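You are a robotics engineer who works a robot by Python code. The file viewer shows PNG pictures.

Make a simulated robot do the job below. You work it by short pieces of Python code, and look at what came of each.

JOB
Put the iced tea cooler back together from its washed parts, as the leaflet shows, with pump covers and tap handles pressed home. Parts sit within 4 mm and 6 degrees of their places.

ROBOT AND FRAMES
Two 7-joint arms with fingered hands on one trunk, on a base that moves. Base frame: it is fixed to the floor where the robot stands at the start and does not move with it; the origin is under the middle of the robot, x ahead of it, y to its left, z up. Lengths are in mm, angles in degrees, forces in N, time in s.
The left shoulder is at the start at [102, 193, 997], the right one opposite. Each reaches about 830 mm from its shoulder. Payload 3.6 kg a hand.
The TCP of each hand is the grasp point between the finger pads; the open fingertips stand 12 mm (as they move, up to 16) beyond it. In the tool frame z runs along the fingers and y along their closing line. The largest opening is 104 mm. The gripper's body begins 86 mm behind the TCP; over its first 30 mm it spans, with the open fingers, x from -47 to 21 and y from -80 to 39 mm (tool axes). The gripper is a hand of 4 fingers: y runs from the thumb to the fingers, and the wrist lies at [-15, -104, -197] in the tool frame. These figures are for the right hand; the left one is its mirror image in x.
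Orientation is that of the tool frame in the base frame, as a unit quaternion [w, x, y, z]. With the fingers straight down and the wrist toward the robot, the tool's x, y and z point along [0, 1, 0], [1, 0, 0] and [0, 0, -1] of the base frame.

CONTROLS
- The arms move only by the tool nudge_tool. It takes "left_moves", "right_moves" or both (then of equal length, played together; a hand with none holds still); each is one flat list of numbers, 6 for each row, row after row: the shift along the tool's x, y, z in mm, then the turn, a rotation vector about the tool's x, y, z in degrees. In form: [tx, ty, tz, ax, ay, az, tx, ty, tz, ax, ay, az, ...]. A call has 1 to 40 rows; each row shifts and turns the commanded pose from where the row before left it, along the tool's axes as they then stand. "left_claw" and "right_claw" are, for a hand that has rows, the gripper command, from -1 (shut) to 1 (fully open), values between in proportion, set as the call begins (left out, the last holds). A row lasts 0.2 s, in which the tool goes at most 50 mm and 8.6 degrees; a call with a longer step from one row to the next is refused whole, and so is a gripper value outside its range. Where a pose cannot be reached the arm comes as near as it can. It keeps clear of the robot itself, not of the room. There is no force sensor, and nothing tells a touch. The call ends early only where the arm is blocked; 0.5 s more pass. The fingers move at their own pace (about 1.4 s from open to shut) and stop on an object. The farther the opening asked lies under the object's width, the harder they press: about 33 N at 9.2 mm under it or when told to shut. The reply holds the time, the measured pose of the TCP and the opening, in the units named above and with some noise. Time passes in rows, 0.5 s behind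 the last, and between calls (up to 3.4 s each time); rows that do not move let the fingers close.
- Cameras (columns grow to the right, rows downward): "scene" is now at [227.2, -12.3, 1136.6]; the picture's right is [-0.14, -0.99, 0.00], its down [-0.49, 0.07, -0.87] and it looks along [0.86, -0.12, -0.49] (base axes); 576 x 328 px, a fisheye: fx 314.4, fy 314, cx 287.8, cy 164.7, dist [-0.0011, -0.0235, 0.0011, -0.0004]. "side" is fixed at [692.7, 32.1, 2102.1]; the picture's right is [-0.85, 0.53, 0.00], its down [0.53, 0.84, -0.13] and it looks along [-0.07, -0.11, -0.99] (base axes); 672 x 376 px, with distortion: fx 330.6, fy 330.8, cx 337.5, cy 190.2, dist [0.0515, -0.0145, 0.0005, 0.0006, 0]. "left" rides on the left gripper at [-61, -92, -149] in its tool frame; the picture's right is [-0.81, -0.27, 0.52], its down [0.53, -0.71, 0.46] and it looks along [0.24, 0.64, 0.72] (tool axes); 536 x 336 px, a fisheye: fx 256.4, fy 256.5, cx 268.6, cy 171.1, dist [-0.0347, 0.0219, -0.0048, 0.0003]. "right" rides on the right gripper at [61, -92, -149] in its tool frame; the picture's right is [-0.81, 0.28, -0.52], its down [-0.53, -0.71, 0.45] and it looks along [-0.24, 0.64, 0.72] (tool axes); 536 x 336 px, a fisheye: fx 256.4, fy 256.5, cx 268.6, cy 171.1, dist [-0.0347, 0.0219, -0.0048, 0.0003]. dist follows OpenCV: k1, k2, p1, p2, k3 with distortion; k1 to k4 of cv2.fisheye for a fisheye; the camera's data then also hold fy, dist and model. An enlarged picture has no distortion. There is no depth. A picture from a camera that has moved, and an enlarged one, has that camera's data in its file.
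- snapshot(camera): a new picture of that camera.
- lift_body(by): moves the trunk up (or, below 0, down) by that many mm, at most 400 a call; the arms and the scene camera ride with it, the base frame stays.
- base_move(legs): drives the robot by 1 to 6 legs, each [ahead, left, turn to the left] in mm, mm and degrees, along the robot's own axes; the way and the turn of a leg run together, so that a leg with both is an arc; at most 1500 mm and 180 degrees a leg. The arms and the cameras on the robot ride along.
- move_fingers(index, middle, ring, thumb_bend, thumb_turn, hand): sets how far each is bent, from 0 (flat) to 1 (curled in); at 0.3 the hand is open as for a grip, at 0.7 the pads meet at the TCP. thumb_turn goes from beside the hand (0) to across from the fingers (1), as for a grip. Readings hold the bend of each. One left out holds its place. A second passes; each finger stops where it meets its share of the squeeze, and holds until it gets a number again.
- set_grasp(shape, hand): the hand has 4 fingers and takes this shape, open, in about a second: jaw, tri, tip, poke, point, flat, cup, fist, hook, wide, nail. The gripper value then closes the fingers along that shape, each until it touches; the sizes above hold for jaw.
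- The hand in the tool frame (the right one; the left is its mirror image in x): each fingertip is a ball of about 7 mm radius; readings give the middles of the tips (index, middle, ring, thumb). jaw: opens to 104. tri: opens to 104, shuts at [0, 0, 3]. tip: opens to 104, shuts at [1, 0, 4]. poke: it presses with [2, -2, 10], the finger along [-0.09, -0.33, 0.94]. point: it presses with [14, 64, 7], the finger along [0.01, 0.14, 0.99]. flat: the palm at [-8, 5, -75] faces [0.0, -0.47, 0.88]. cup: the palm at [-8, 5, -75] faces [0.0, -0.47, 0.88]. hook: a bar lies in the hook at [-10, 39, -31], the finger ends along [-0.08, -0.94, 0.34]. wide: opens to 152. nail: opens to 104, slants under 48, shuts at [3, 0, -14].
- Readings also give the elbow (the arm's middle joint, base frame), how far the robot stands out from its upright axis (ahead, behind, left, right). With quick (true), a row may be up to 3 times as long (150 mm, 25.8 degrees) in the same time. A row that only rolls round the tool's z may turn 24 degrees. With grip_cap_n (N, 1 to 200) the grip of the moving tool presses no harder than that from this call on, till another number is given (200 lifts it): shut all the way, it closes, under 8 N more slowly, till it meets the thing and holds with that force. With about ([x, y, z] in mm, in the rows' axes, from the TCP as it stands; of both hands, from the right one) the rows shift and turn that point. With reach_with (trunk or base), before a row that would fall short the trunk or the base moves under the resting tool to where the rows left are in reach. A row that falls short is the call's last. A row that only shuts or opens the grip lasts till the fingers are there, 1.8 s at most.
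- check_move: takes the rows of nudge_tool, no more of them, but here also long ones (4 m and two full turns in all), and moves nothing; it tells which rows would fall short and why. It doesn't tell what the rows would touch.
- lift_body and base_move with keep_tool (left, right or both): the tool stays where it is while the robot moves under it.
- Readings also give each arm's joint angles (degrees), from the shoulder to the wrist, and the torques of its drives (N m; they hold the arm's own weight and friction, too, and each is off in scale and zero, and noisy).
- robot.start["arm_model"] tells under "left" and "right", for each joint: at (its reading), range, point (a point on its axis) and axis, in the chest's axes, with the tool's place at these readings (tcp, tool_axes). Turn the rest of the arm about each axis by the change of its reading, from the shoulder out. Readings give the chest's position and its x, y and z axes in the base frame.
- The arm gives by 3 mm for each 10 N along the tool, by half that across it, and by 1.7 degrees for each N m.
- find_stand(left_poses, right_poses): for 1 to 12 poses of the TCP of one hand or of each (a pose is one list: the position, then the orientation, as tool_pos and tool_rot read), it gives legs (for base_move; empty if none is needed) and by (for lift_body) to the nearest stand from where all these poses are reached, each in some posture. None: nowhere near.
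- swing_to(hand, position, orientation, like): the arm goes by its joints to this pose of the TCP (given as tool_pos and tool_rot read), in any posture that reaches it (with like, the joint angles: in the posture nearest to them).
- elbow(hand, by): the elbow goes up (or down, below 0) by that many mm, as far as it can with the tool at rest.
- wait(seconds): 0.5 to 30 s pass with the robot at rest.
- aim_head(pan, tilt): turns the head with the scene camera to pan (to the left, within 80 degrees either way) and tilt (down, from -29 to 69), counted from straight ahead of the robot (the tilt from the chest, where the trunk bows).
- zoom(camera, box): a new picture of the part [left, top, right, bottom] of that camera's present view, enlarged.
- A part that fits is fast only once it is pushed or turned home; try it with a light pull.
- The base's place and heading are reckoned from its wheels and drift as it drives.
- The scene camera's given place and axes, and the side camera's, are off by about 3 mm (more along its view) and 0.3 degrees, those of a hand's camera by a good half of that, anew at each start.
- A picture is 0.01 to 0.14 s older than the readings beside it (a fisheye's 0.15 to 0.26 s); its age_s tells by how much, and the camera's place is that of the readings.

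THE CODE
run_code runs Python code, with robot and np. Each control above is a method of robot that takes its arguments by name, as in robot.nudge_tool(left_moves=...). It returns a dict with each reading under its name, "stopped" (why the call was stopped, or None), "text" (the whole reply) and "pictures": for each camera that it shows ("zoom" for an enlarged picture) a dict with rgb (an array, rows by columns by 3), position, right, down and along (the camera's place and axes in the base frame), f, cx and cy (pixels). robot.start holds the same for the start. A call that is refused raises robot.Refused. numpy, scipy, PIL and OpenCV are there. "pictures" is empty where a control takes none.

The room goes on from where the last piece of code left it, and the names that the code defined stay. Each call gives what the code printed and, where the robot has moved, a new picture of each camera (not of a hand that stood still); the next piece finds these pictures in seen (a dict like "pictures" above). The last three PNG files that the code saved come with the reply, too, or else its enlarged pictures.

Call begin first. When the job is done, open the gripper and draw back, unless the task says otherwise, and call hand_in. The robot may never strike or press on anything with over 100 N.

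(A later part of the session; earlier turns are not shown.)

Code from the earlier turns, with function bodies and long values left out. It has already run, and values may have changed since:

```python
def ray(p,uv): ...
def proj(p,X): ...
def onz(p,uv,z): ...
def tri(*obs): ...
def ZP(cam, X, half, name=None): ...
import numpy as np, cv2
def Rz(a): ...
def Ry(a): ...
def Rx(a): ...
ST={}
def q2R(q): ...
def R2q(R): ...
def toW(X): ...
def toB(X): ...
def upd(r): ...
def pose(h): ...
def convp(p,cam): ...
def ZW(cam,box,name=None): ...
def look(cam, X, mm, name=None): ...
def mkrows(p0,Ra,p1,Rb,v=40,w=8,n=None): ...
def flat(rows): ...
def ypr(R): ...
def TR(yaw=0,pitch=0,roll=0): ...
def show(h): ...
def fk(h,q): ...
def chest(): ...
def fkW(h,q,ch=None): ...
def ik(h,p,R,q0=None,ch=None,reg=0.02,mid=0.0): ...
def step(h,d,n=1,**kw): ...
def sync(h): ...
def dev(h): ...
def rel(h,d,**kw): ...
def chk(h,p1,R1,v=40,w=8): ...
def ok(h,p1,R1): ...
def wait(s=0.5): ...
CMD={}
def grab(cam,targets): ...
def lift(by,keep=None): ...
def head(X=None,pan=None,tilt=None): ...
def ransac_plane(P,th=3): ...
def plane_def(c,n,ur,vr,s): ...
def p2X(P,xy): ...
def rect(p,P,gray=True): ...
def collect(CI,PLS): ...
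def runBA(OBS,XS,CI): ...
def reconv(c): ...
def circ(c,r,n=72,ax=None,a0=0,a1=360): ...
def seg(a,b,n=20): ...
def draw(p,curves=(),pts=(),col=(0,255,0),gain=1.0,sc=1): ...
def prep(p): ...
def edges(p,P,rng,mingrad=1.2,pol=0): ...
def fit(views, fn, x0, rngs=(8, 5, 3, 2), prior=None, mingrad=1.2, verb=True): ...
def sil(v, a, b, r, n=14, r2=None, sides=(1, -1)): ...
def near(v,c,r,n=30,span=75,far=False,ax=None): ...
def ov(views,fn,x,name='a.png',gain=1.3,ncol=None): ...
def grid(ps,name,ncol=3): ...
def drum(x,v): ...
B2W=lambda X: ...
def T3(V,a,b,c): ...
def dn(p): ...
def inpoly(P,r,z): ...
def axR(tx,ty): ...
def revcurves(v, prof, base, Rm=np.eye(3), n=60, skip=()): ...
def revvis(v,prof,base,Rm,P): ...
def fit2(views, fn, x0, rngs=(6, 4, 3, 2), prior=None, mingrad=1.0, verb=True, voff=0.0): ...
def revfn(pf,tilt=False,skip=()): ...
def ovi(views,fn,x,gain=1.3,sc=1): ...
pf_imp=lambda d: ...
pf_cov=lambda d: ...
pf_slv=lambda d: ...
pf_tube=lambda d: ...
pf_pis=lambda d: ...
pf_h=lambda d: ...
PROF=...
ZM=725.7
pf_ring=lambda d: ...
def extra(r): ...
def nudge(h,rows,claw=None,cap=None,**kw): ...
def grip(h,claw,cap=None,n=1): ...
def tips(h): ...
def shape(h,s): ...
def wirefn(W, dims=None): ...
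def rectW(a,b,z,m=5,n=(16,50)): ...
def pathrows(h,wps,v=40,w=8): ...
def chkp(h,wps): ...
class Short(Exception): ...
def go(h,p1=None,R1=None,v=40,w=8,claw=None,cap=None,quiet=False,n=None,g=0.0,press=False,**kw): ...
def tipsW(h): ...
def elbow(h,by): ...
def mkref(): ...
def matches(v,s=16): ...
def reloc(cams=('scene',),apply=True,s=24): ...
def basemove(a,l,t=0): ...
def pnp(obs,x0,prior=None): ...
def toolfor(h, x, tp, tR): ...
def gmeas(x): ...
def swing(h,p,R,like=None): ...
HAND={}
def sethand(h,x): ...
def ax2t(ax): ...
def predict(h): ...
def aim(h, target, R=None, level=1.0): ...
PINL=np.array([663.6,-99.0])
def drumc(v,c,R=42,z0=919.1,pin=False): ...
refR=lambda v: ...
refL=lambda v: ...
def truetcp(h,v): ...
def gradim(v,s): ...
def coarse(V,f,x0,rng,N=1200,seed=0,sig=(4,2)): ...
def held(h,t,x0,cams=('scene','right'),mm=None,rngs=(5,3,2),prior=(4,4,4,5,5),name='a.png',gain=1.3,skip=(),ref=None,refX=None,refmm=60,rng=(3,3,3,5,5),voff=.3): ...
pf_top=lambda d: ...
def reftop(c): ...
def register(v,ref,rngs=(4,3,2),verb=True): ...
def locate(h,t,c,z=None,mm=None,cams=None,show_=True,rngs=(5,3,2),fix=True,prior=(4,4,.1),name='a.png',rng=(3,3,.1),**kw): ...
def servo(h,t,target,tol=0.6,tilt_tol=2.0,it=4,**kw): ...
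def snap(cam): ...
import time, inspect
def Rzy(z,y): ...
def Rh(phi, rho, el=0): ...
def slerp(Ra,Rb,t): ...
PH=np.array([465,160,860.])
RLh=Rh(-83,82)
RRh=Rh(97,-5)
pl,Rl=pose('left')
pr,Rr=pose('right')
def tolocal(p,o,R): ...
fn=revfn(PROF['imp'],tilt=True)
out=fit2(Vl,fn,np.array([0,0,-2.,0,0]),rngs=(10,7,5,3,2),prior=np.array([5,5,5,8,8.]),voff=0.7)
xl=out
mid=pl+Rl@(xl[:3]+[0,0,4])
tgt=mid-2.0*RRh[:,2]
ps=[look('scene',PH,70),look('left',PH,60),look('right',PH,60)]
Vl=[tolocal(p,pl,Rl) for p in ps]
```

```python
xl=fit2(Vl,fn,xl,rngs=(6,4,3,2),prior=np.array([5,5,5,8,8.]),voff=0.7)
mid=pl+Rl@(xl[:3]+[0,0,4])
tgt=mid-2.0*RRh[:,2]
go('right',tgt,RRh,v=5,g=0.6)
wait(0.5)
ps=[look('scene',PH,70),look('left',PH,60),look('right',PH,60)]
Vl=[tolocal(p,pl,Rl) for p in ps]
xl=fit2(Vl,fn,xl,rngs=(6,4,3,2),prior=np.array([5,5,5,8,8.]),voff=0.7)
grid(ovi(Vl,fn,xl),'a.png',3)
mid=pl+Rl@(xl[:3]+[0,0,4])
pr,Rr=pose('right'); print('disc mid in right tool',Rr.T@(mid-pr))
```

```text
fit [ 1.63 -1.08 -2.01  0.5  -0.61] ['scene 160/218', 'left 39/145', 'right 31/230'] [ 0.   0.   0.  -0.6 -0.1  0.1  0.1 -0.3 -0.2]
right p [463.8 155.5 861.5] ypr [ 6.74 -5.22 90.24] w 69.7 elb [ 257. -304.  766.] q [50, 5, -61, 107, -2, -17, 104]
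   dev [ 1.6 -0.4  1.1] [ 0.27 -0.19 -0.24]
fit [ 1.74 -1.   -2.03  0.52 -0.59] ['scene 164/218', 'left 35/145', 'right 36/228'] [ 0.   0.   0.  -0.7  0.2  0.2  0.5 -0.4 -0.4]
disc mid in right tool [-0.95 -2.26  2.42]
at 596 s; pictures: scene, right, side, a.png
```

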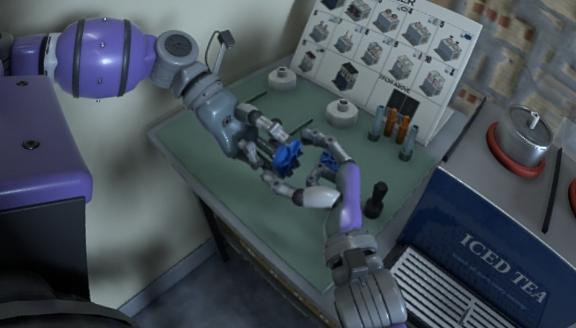

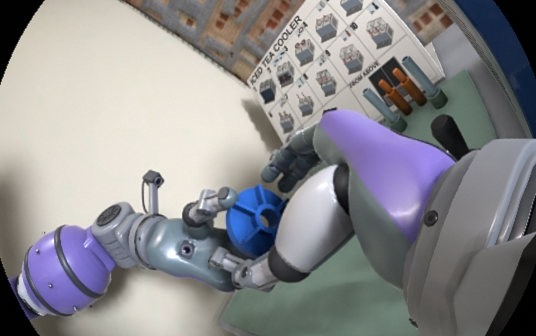

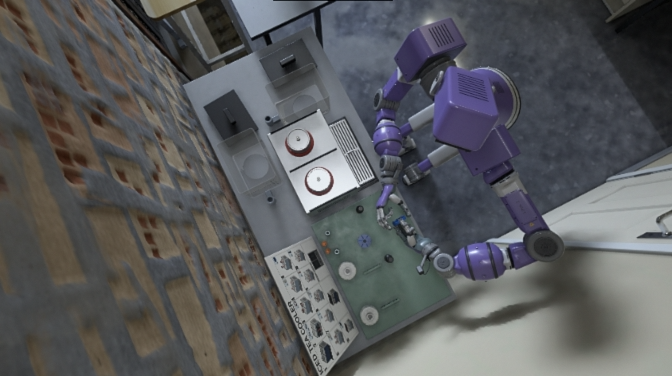

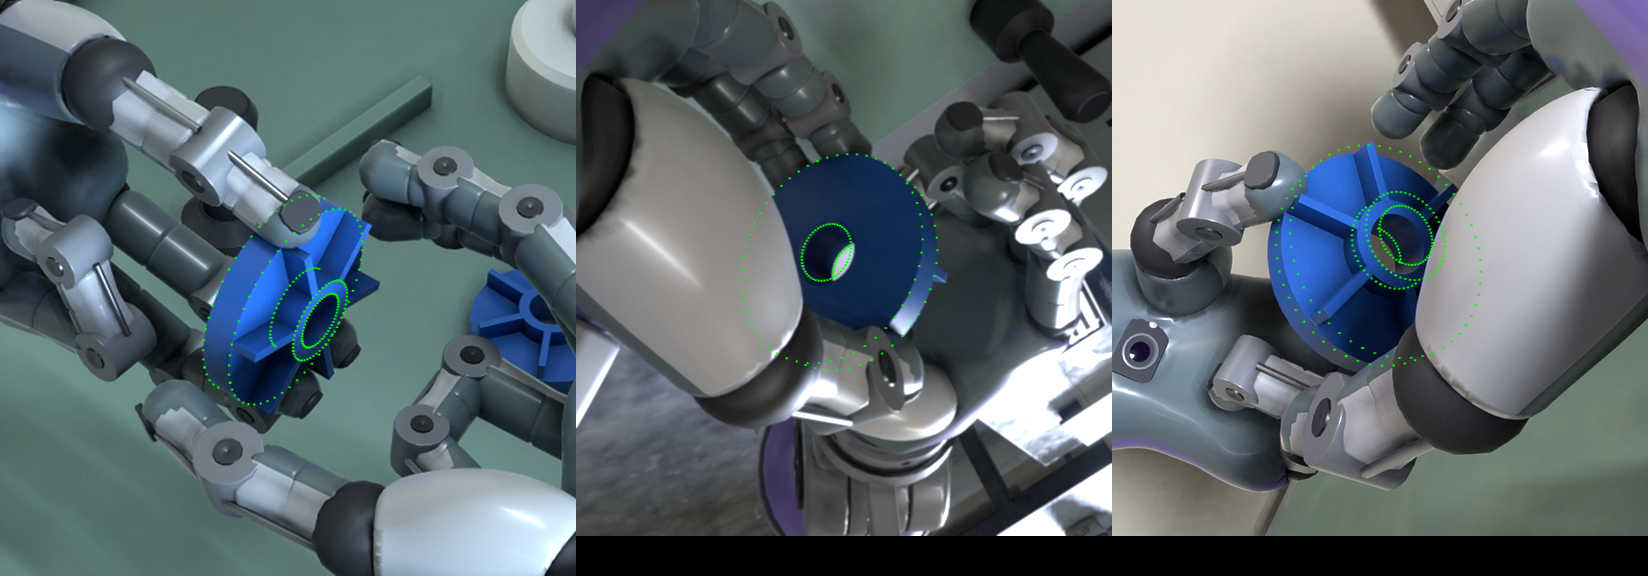

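```python
p,R=CMD['right']
go('right',p+RRh@np.array([0.3,-1.8,1.2]),RRh,v=3,press=True)
grip('right',-0.3,cap=10,n=6)
wait(0.5)
show('left'); show('right'); print(tips('right'))
ps=[look('scene',PH,50),look('left',PH,50),look('right',PH,50)]
grid(ps,'a.png',3)
```

```text
right p [460.8 157.5 859.8] ypr [ 7.38 -4.82 90.05] w 69.7 elb [ 263. -306.  768.] q [50, 5, -61, 107, -2, -17, 104]
   dev [-0.4  0.9 -1.4] [0.02 0.19 0.38]
left p [463.8 160.3 859.4] ypr [  6.98  82.13 -90.02] w 43.4 elb [ 151.  395. 1078.] q [93, 98, -82, 112, 145, -54, 76]
right p [460.6 157.4 859.6] ypr [ 7.38 -4.7  89.93] w 45.1 elb [ 263. -306.  768.] q [50, 5, -61, 107, -2, -17, 104]
[[  9.3  29.6   3.3]
 [ -7.8  29.6   4.6]
 [-25.1  -5.1 -65.2]
 [ -0.5 -32.5   2.8]]
at 599 s; pictures: scene, right, side, a.png
```

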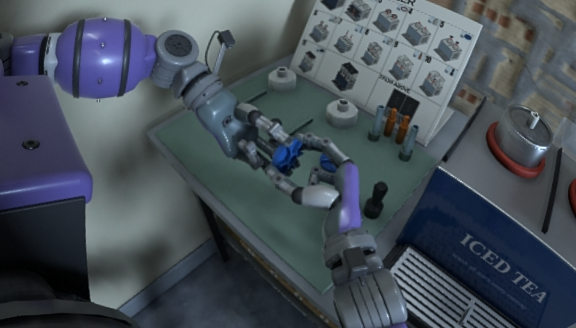

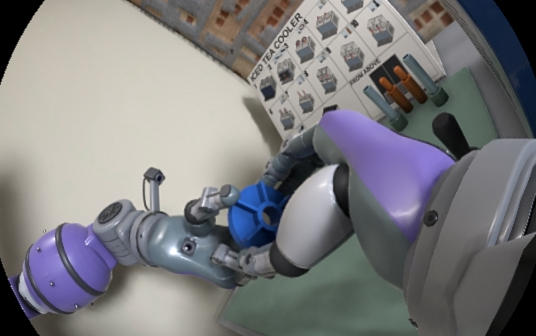

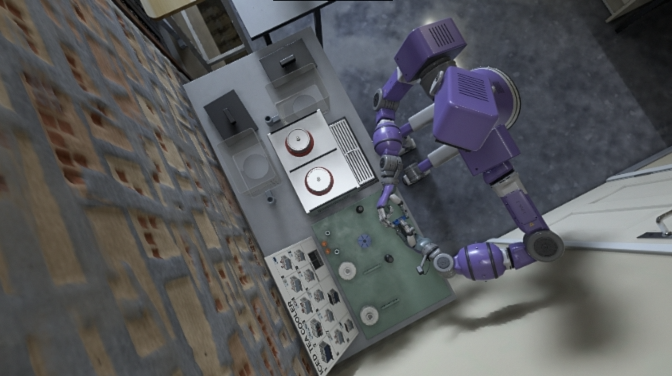

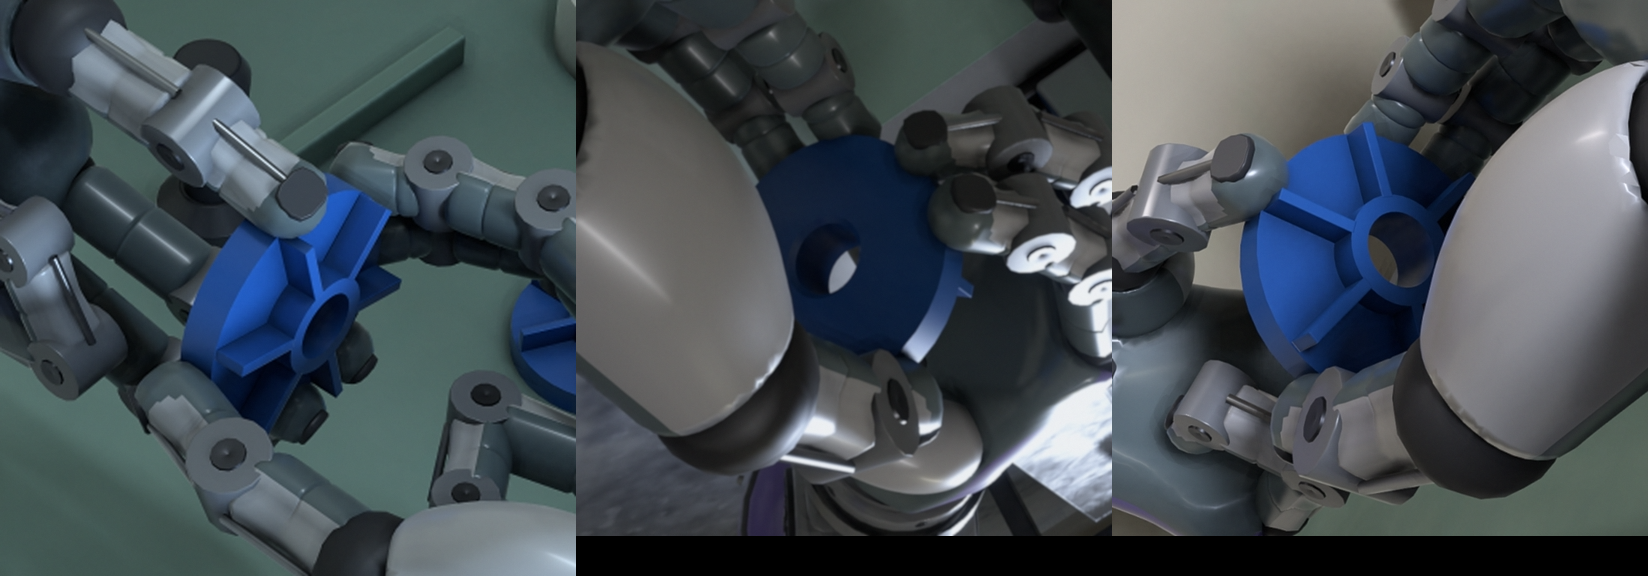

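```python
grip('left',0.4,n=5)
go('left',PH-25*RLh[:,2],RLh,v=8,quiet=True)
go('left',PH-90*RLh[:,2]+[0,0,40],RLh,v=25,quiet=True)
wait(0.5)
show('right')
pr,Rr=pose('right')
Ro=Rr@np.diag([1,-1,-1])
ps=[look('scene',PH,50),look('left',PH,50),look('right',PH,50)]
Vl=[tolocal(p,pr,Ro) for p in ps]
xl=fit2(Vl,fn,np.array([0,0,-6.,0,0]),rngs=(8,6,4,3,2),prior=np.array([5,5,5,8,8.]),voff=0.7)
grid(ovi(Vl,fn,xl),'a.png',3)
Rd=TR(75,0,0)
wps=[(np.array([470,150,930.]),RRh),(np.array([540,130,1020.]),slerp(RRh,Rd,0.6)),(np.array([640,50,1035.]),Rd),(np.array([PINL[0],PINL[1],1030.]),TR(60,0,0)),(np.array([PINL[0],PINL[1],985.]),TR(60,0,0))]
print(chkp('right',wps))
```

```text
right p [460.8 157.4 859.5] ypr [ 7.38 -4.7  89.93] w 45.9 elb [ 263. -306.  768.] q [50, 5, -61, 107, -2, -17, 104]
fit [ 0.17 -0.   -5.66 -0.92 -0.22] ['scene 39/218', 'left 21/148', 'right 125/228'] [ 0.  -0.  -0.  -0.2  0.1 -0.  -0.3  0.4  0.3]
every row is in reach
at 604 s; pictures: scene, left, side, a.png
```

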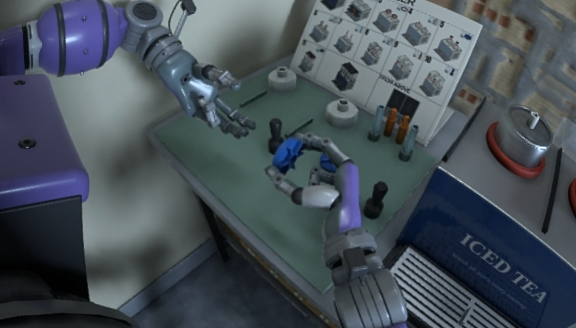

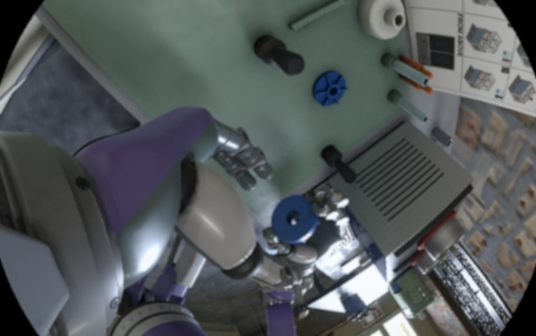

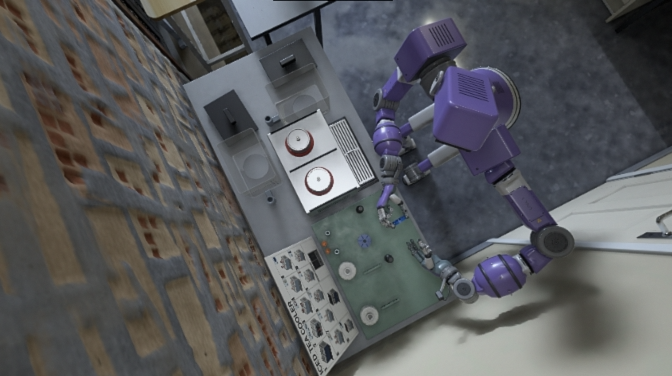

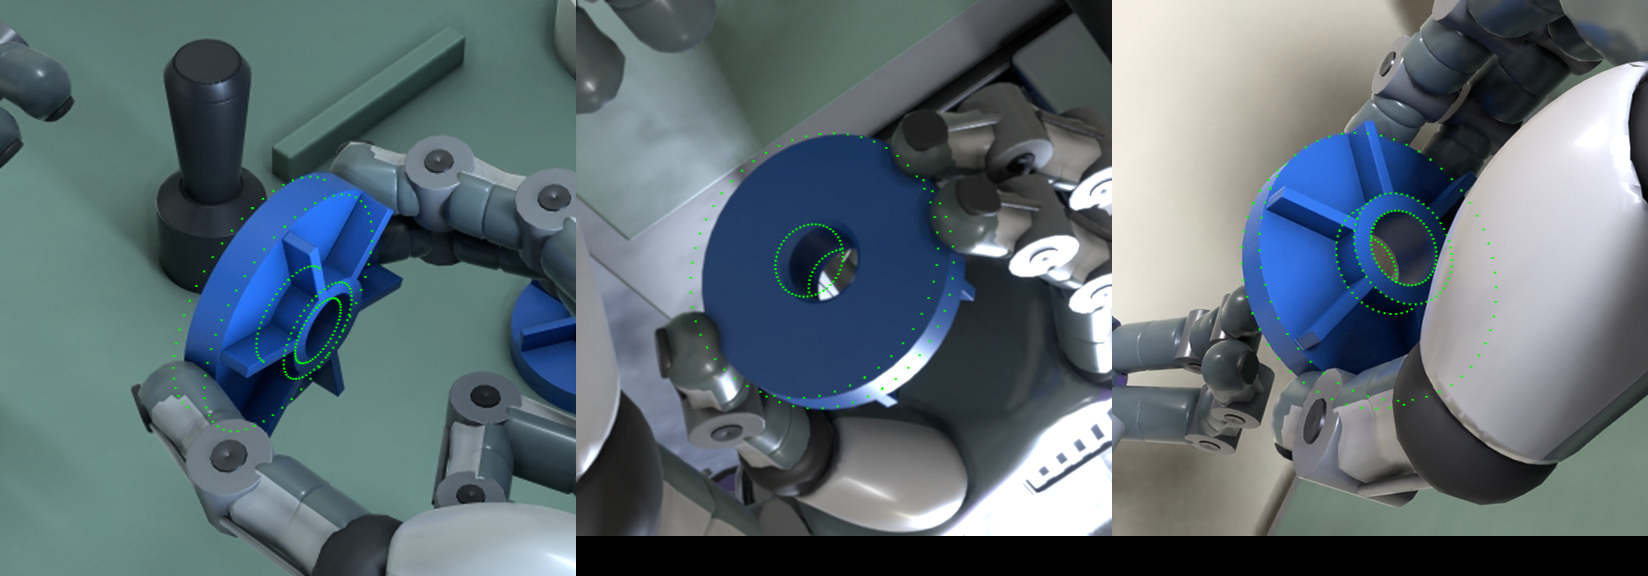

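```python
for p,R in wps[:4]:
    go('right',p,R,v=22,w=6,quiet=True)
    print(ST['right_gripper_width'],ST['right_joint angles'])
    assert ST['right_gripper_width']>40
shape('left','fist')
OBSL=(np.array([670,PINL[1]+191,1030.]),TR(-50,-40,0))
wl=[(np.array([520,260,1030.]),slerp(RLh,OBSL[1],0.6)),OBSL]
t=chkp('left',wl); print(t)
if 'every row' in t:
    for p,R in wl: go('left',p,R,v=45)
head(np.array([PINL[0],PINL[1],990]))
sync('right')
HAND['right']=(np.array([0.2,0,5.7]),np.array([0,0,-1.]))
wait(0.5)
x,V=held('right','imp',predict('right'),cams=('scene','right','left'),mm=50,ref=reftop(PINL),refX=np.array([PINL[0],PINL[1],975]))
```

```text
45.9 [56.9, 4.7, -60.4, 115.2, 2.3, -29.4, 106.1]
45.8 [134.3, 11.8, -89.4, 92.3, 99.7, -30.6, 38.4]
45.5 [140.9, 0.7, -84.4, 57.8, 111.2, -68.2, -16.4]
45.5 [142.0, 25.1, -87.6, 78.3, 107.5, -66.3, -5.4]
every row is in reach
left p [ 518.6  259.9 1031.5] ypr [ -3.5   -2.12 -48.34] w 96.0 elb [ 139.  394. 1082.] q [114, 99, -67, 99, 139, -62, 6]
   dev [-1.4 -0.1  1.5] [-0.01 -0.31 -0.15]
left p [ 670.3   90.7 1031.9] ypr [-50.5  -39.98   0.49] w 96.0 elb [ 287.  372. 1059.] q [117, 72, -72, 101, 131, -32, -42]
   dev [ 0.3 -1.3  1.9] [ 0.26 -0.27 -0.19]
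 reg scene [0.1 0.3 0. ] 132 / 247
 reg left [-0.9 -0.  -0.1] 105 / 245
fit [ 665.66  -96.35 1023.72    1.08   -1.09] ['scene 134/216', 'right 85/227', 'left 99/209'] [ 0.   0.   0.1 -0.4 -0.6 -0.4  0.2  0.1 -0.2]
at 621 s; pictures: scene, right, left, side, a.png
```

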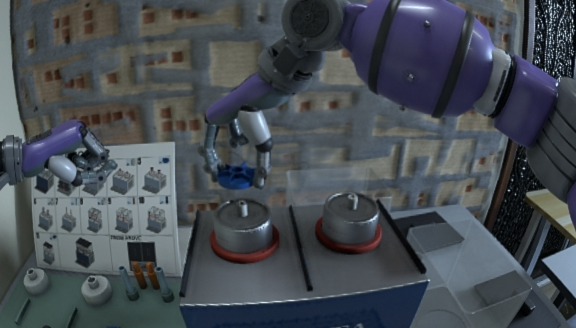

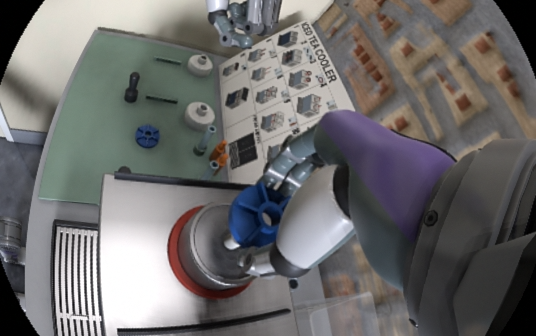

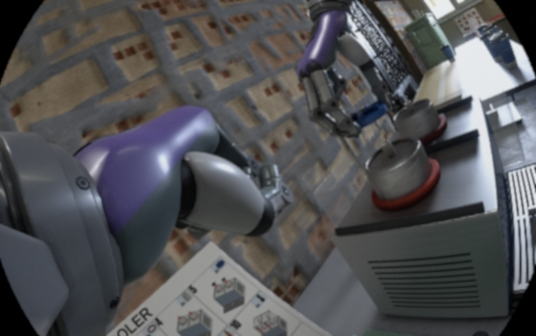

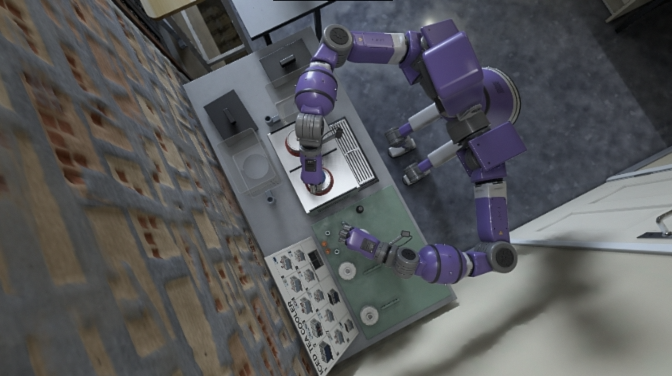

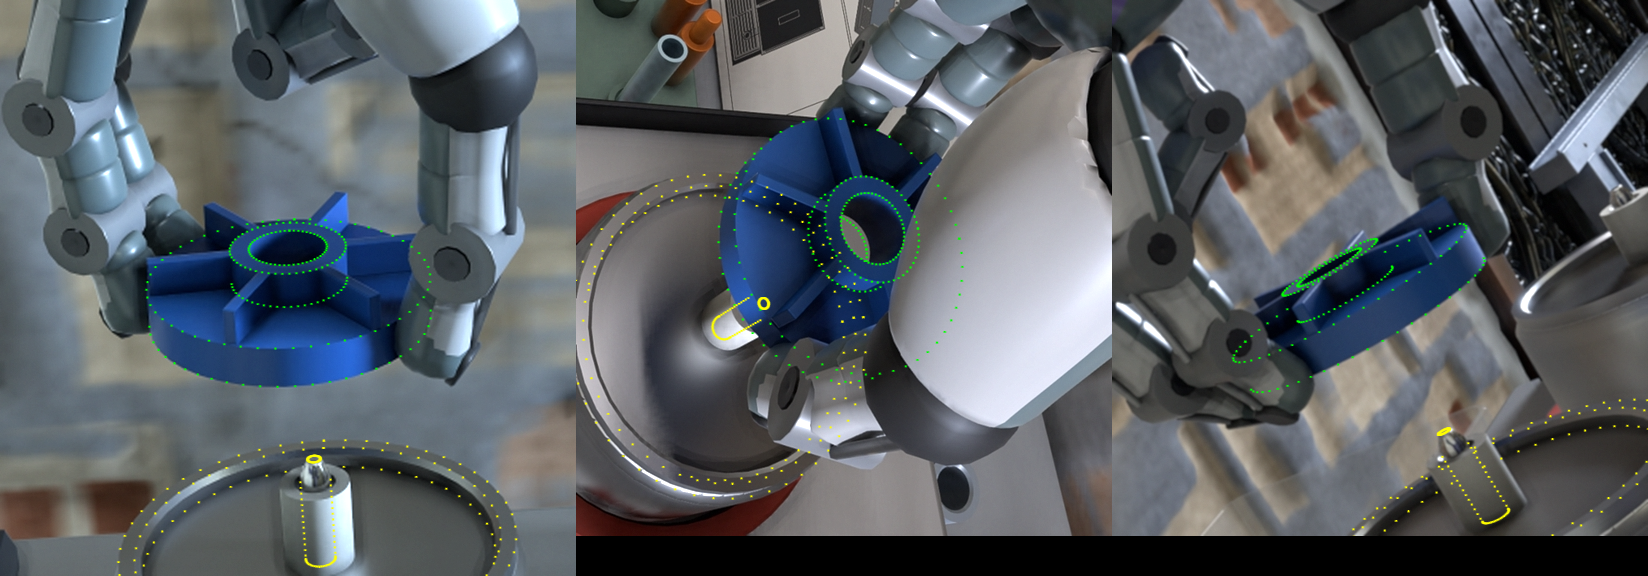

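```python
sethand('right',x)
KW=dict(cams=('scene','right','left'),mm=45,ref=reftop(PINL),refX=np.array([PINL[0],PINL[1],975]))
aim('right',np.array([PINL[0],PINL[1],1000.]))
out=servo('right','imp',np.array([PINL[0],PINL[1],991.]),**KW)
print(out if not isinstance(out,tuple) else out[0])
```

```text
reg scene [0.1 0.3 0.1] 89 / 247
 reg left [-0.3  0.9 -3.5] 30 / 245
fit [ 663.95 -100.11  990.27   -0.37    0.07] ['scene 145/216', 'right 114/227', 'left 35/209'] [ 0.   0.1  0.   0.1 -0.8 -0.2 -0.2 -0.1  0. ]
 reg scene [0.1 0.3 0.1] 84 / 247
 reg left [-1.1  0.3 -2. ] 54 / 245
fit [663.21 -99.01 991.12  -0.37   0.01] ['scene 143/216', 'right 111/227', 'left 33/209'] [ 0.   0.   0.   0.1 -0.3 -0.2 -0.2 -0.1 -0. ]
[663.21 -99.01 991.12  -0.37   0.01]
at 626 s; pictures: scene, right, side, a.png
```

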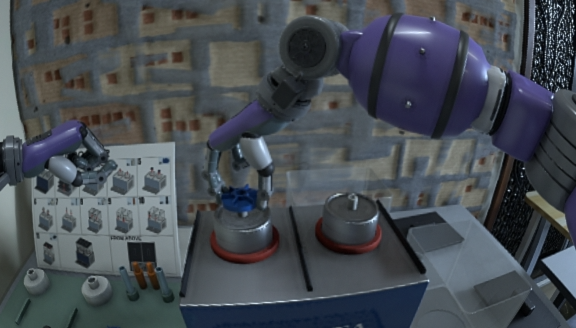

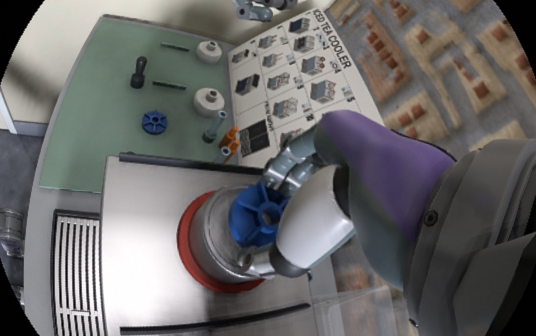

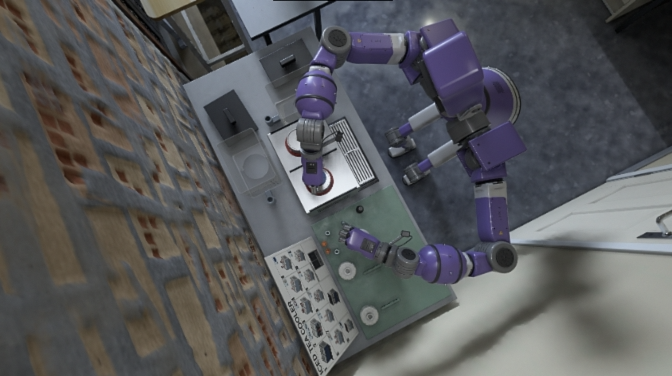

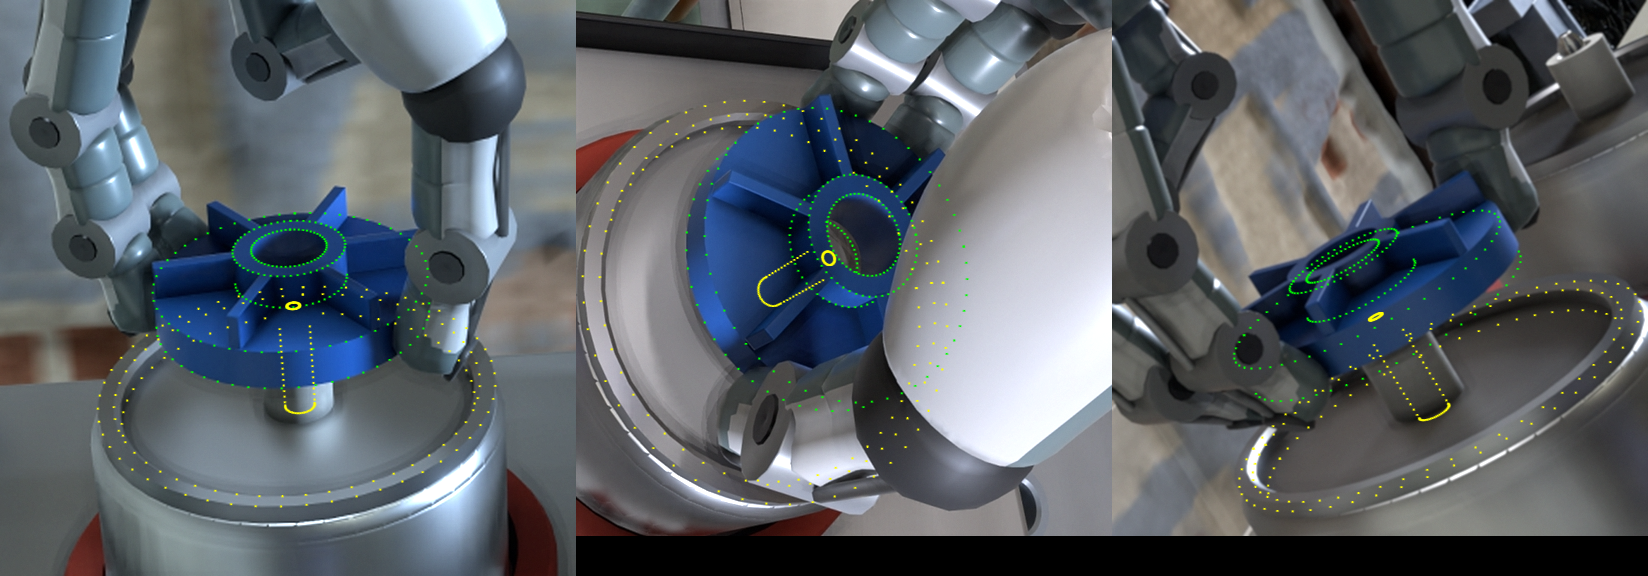

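```python
KW2=dict(cams=('scene','right'),mm=45,ref=reftop(PINL),refX=np.array([PINL[0],PINL[1],975]))
rel('right',[0.3,0,-6],v=1.5,press=True)
wait(0.5)
x,V=held('right','imp',predict('right'),**KW2)
print(predict('right'))
if abs(x[3])<2.5 and abs(x[4])<2.5:
    rel('right',[0,0,-4],v=1.5,press=True)
    wait(0.5)
    x,V=held('right','imp',predict('right'),**KW2)
    print(predict('right'))
    grid([look('left',x[:3],45)],'b.png',1)
```

```text
right p [664.  -98.1 992. ] ypr [60.4   1.81  0.39] w 45.0 elb [ 447. -414. 1142.] q [140, 26, -90, 81, 106, -64, -5]
   dev [1.7 0.9 0.5] [-0.54  0.07  0.15]
 reg scene [0.1 0.3 0.1] 77 / 247
fit [664.19 -98.35 985.25  -0.26   0.8 ] ['scene 142/216', 'right 124/227'] [-0.  -0.  -0.   0.1  0.2  0.1]
[663.51 -99.01 985.12  -0.37   0.01]
right p [ 663.1 -100.   988.7] ypr [60.4   1.81  0.39] w 45.0 elb [ 447. -414. 1141.] q [139, 26, -90, 81, 105, -63, -4]
   dev [ 0.7 -1.   1.2] [-0.54  0.07  0.15]
 reg scene [0.2 0.3 0. ] 81 / 247
fit [665.11 -99.35 981.09  -0.17   0.69] ['scene 138/216', 'right 117/227'] [ 0.   0.   0.  -0.1 -0.1 -0.2]
[663.51 -99.01 981.12  -0.37   0.01]
at 629 s; pictures: scene, right, side, a.png, b.png
```

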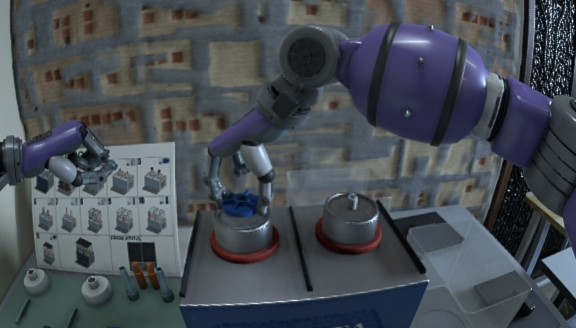

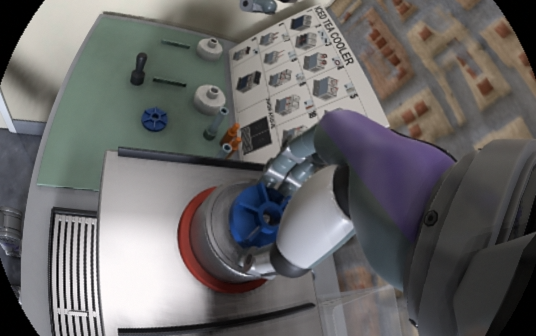

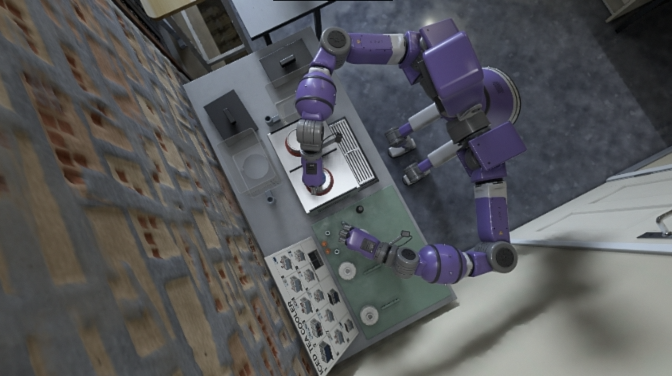

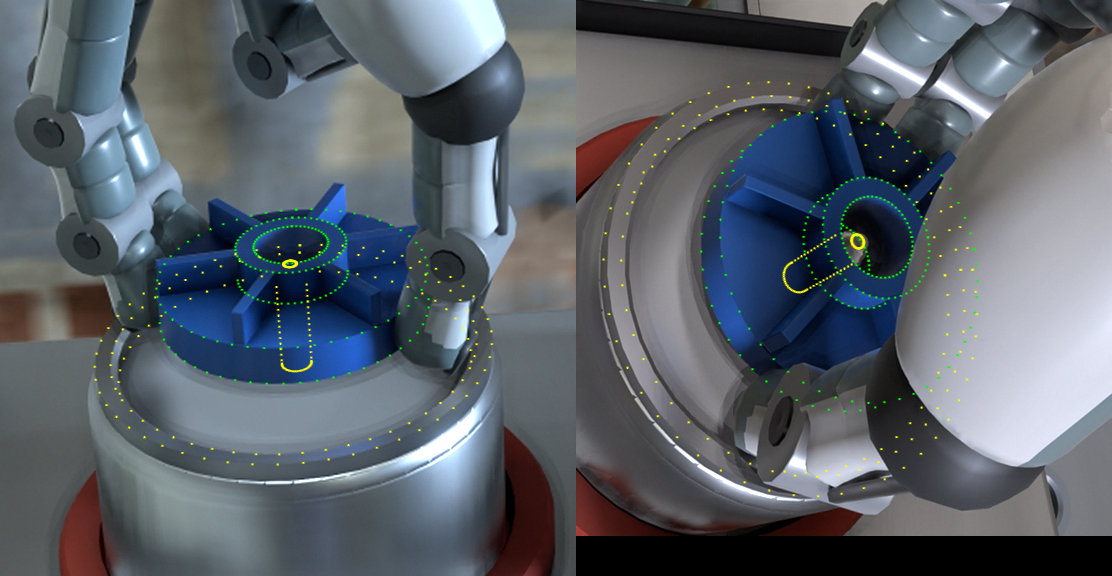

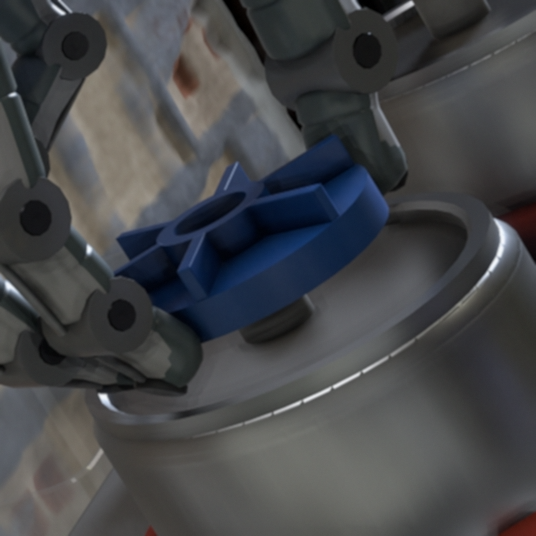

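```python
rel('right',[0,0,-2],v=1,press=True)
grip('right',0.3,n=4)
rel('right',[0,0,45],v=10)
wait(0.5)
x,V=held('right','imp',[PINL[0],PINL[1],970,0,0],cams=('scene','right','left'),mm=45,ref=reftop(PINL),refX=np.array([PINL[0],PINL[1],975]))
```

```text
right p [664.3 -98.8 986.1] ypr [60.4   1.81  0.39] w 45.2 elb [ 448. -413. 1137.] q [139, 26, -90, 81, 105, -63, -4]
   dev [1.9 0.2 0.6] [-0.54  0.07  0.15]
right p [ 663.9  -99.4 1032. ] ypr [60.4   1.81  0.39] w 68.5 elb [ 445. -406. 1157.] q [142, 24, -87, 77, 108, -68, -6]
   dev [ 1.6 -0.4  1.5] [-0.54  0.07  0.15]
 reg scene [0.3 0.3 0.1] 123 / 247
 reg left [-0.4 -0.4  0.1] 109 / 245
fit [664.29 -99.39 969.2    0.14  -0.21] ['scene 115/216', 'right 121/232', 'left 87/209'] [ 0.   0.   0.  -0.2 -0.4 -0.3  0.1  0.1  0. ]
at 634 s; pictures: scene, right, side, a.png
```

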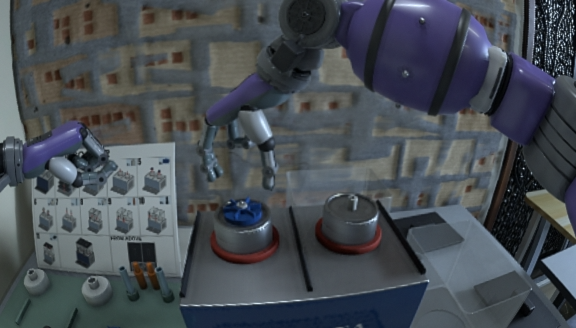

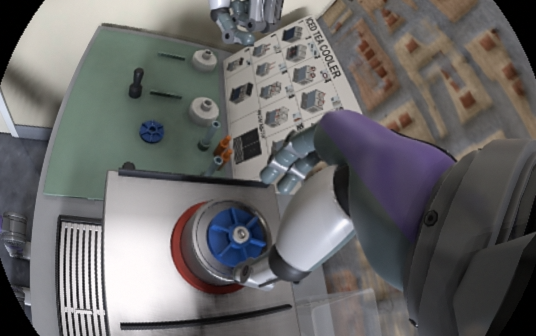

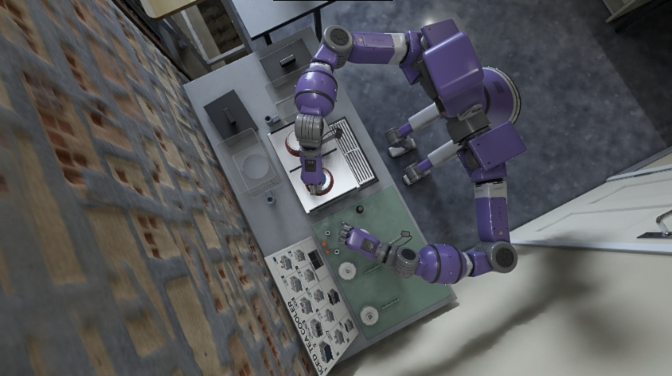

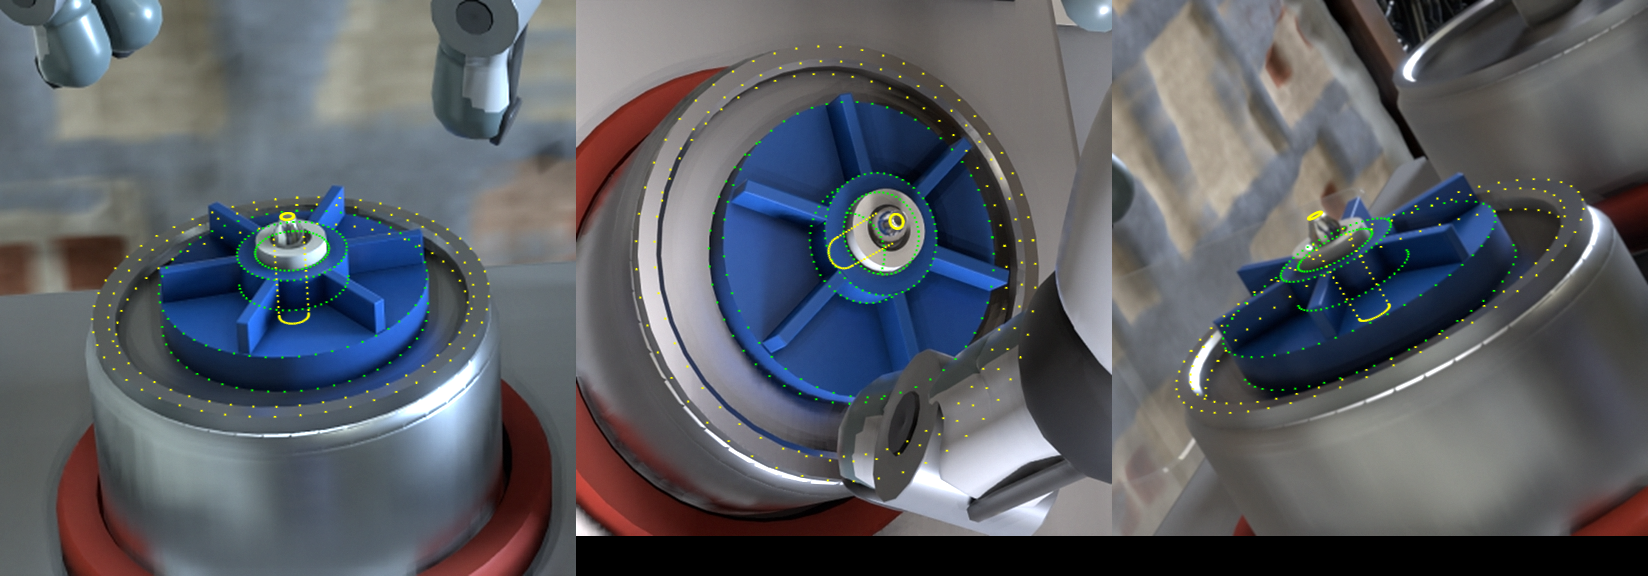

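```python
go('right',[665,-250,1060],TR(55,-10,0),quiet=True)
shape('right','fist')
go('right',[670,-450,1030],TR(50,-40,0))
shape('left','tri')
go('left',[620,190,950],TR(-26.5,0,0),claw=0.3,quiet=True)
go('left',[602,171,790],TR(-26.5,0,0),v=30,g=0.6)
head(np.array([602,171,735.]))
wait(0.5)
c=locate('left','imp',(602.2,171.2),mm=45,cams=('scene','left'),fix=False)
def vanes(x):
    L=[]
    for k in range(6):
        a=np.radians(x[0]+60*k); u=np.array([np.cos(a),np.sin(a),0]); n=np.array([-u[1],u[0],0])
        for s in (-1.3,1.3):
            L.append(np.array([c[0],c[1],ZM+15])+np.outer(np.linspace(11.5,27,8),u)+s*n)
    return L
ps=[look('scene',c+[0,0,8],40),look('left',c+[0,0,8],40)]
from PIL import Image
ims=[draw(p,curves=vanes([-26.5]),gain=1.5) for p in ps]
grid(ims,'b.png',2)
```

```text
right p [ 670.9 -448.9 1032.1] ypr [ 50.14 -39.93  -0.21] w 0.0 elb [ 264. -598. 1066.] q [112, 76, -66, 79, 149, -53, -65]
   dev [0.9 1.1 2.1] [-0.16 -0.08  0.01]
left p [605.1 171.4 790.9] ypr [-26.48  -0.32   0.35] w 70.3 elb [ 272.  375. 1046.] q [112, 74, -91, 110, 73, -43, 15]
   dev [3.1 0.4 0.9] [ 0.17 -0.44  0.02]
fit [602.46 171.19 725.67] ['scene 180/225', 'left 167/230'] [-0.   0.   0.   0.  -0.3  1.1]
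 true-cmd [ 1.6 -0.8  1.2] read-cmd [-0.1 -0.2 -0.2]
at 645 s; pictures: scene, right, left, side, a.png, b.png
```

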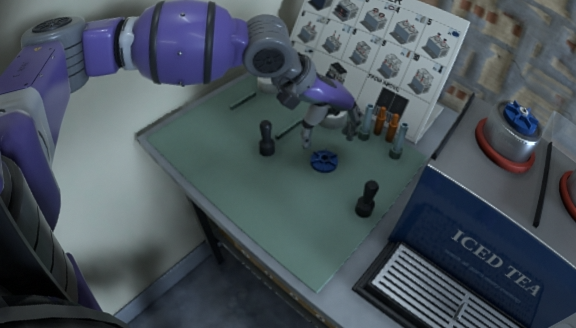

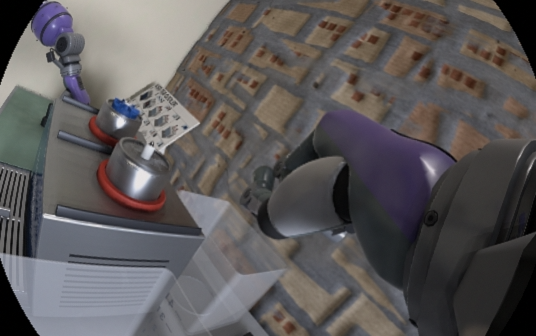

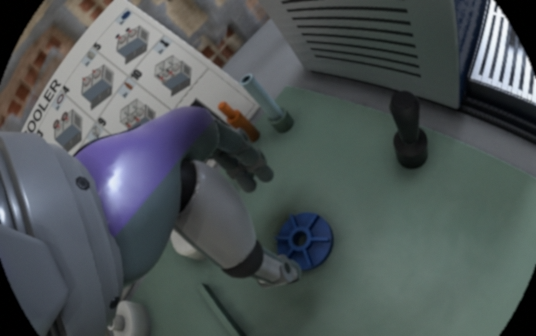

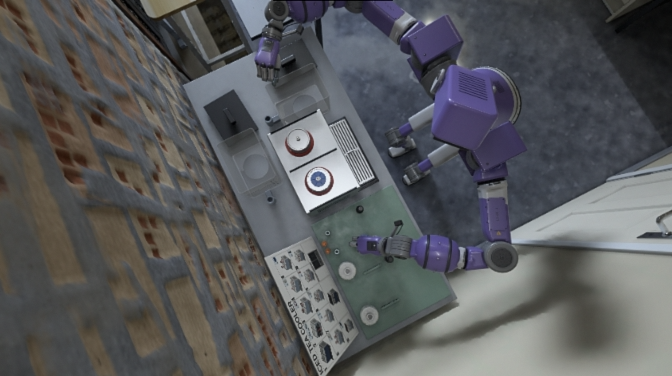

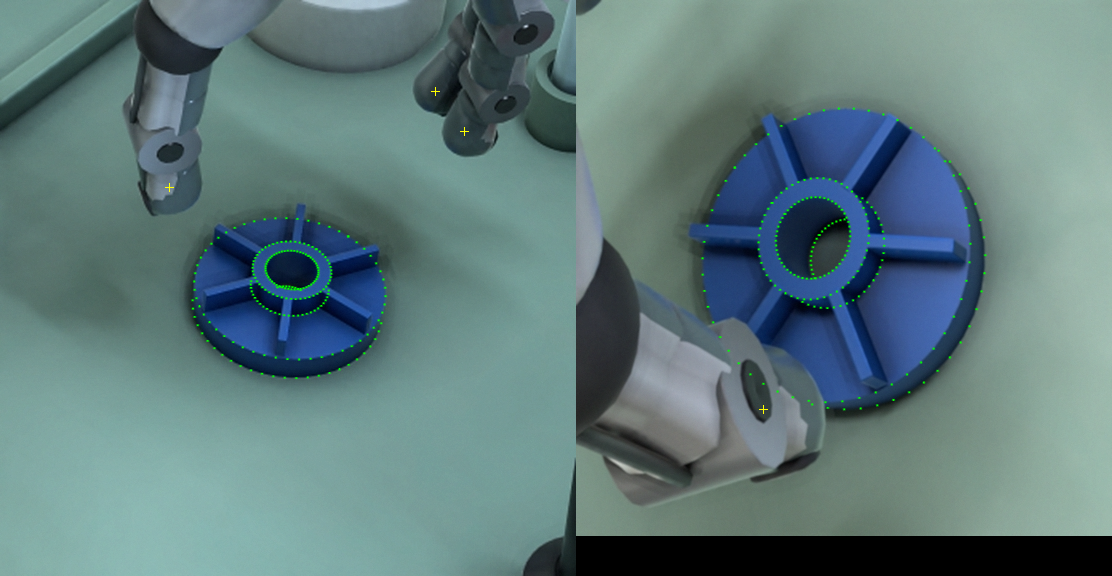

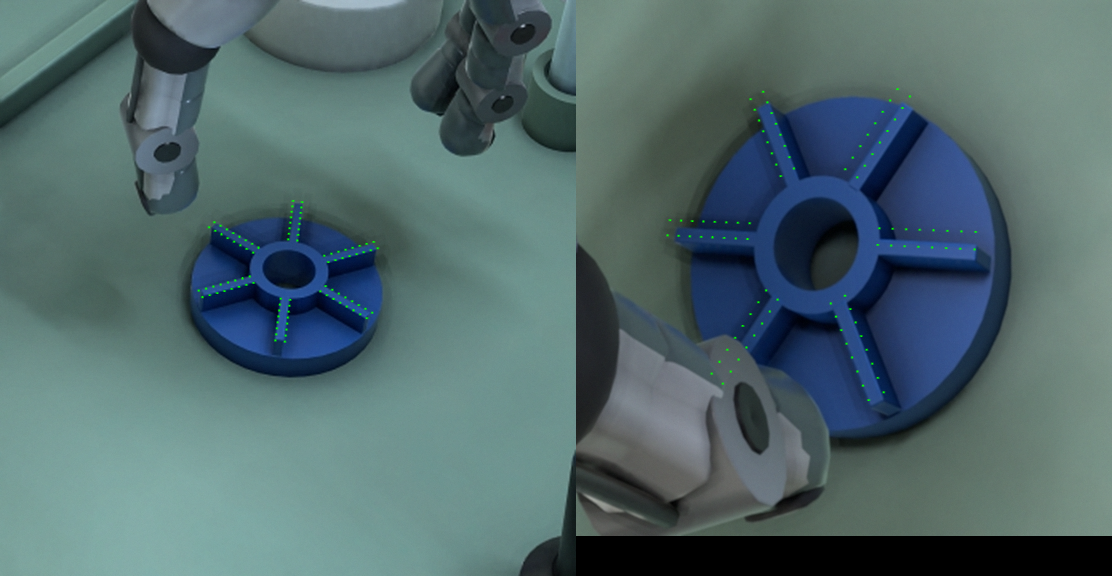

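```python
sync('left')
Ri=TR(-26.5,0,0)
go('left',[c[0],c[1],750],Ri,v=15,claw=0.2,g=0.7)
go('left',[c[0],c[1],735.3],Ri,v=4,press=True)
wait(0.5)
pa=look('scene',c+[0,0,8],45)
grip('left',-0.3,cap=10,n=5)
show('left'); print(tips('left'))
rel('left',[0,0,9],v=3)
wait(0.5)
x,V=held('left','imp',[c[0],c[1],ZM+7,0,0],cams=('scene','left'),mm=45,voff=0.7)
show('left'); print(tips('left'))
grid([pa],'b.png',1)
```

```text
left p [601.4 170.9 750.4] ypr [-26.48   0.     0.  ] w 62.4 elb [ 278.  373. 1033.] q [107, 72, -93, 108, 69, -38, 16]
   dev [-1.1 -0.3  0.4] [0.   0.   0.02]
left p [601.9 170.6 736.1] ypr [-26.48  -0.16   0.05] w 62.7 elb [ 281.  370. 1032.] q [110, 72, -98, 107, 68, -35, 18]
   dev [-0.5 -0.6  0.8] [-0.03 -0.16  0.02]
left p [602.1 170.8 736.2] ypr [-26.33  -0.16   0.04] w 45.4 elb [ 284.  369. 1033.] q [110, 72, -98, 107, 68, -35, 17]
[[ -8.1  28.8   4. ]
 [  9.3  30.4   4. ]
 [ 25.4  -7.4 -60.9]
 [  0.1 -30.7   2.5]]
left p [601.7 169.5 744.1] ypr [-26.33   0.     0.  ] w 44.4 elb [ 281.  374. 1032.] q [111, 73, -98, 108, 69, -36, 17]
   dev [-0.7 -1.7 -0.2] [0.   0.   0.17]
fit [603.28 172.67 731.43  -0.2   -1.39] ['scene 166/225', 'left 131/227'] [-0.1  0.1  0.   0.9 -1.4 -0.1]
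left p [601.9 169.6 744.2] ypr [-26.33   0.     0.  ] w 44.4 elb [ 281.  374. 1032.] q [111, 73, -98, 108, 69, -36, 17]
[[ -8.1  28.8   4. ]
 [  9.3  30.4   4. ]
 [ 25.1  -5.5 -64.8]
 [  0.1 -30.7   2.5]]
at 651 s; pictures: scene, left, side, a.png, b.png
```

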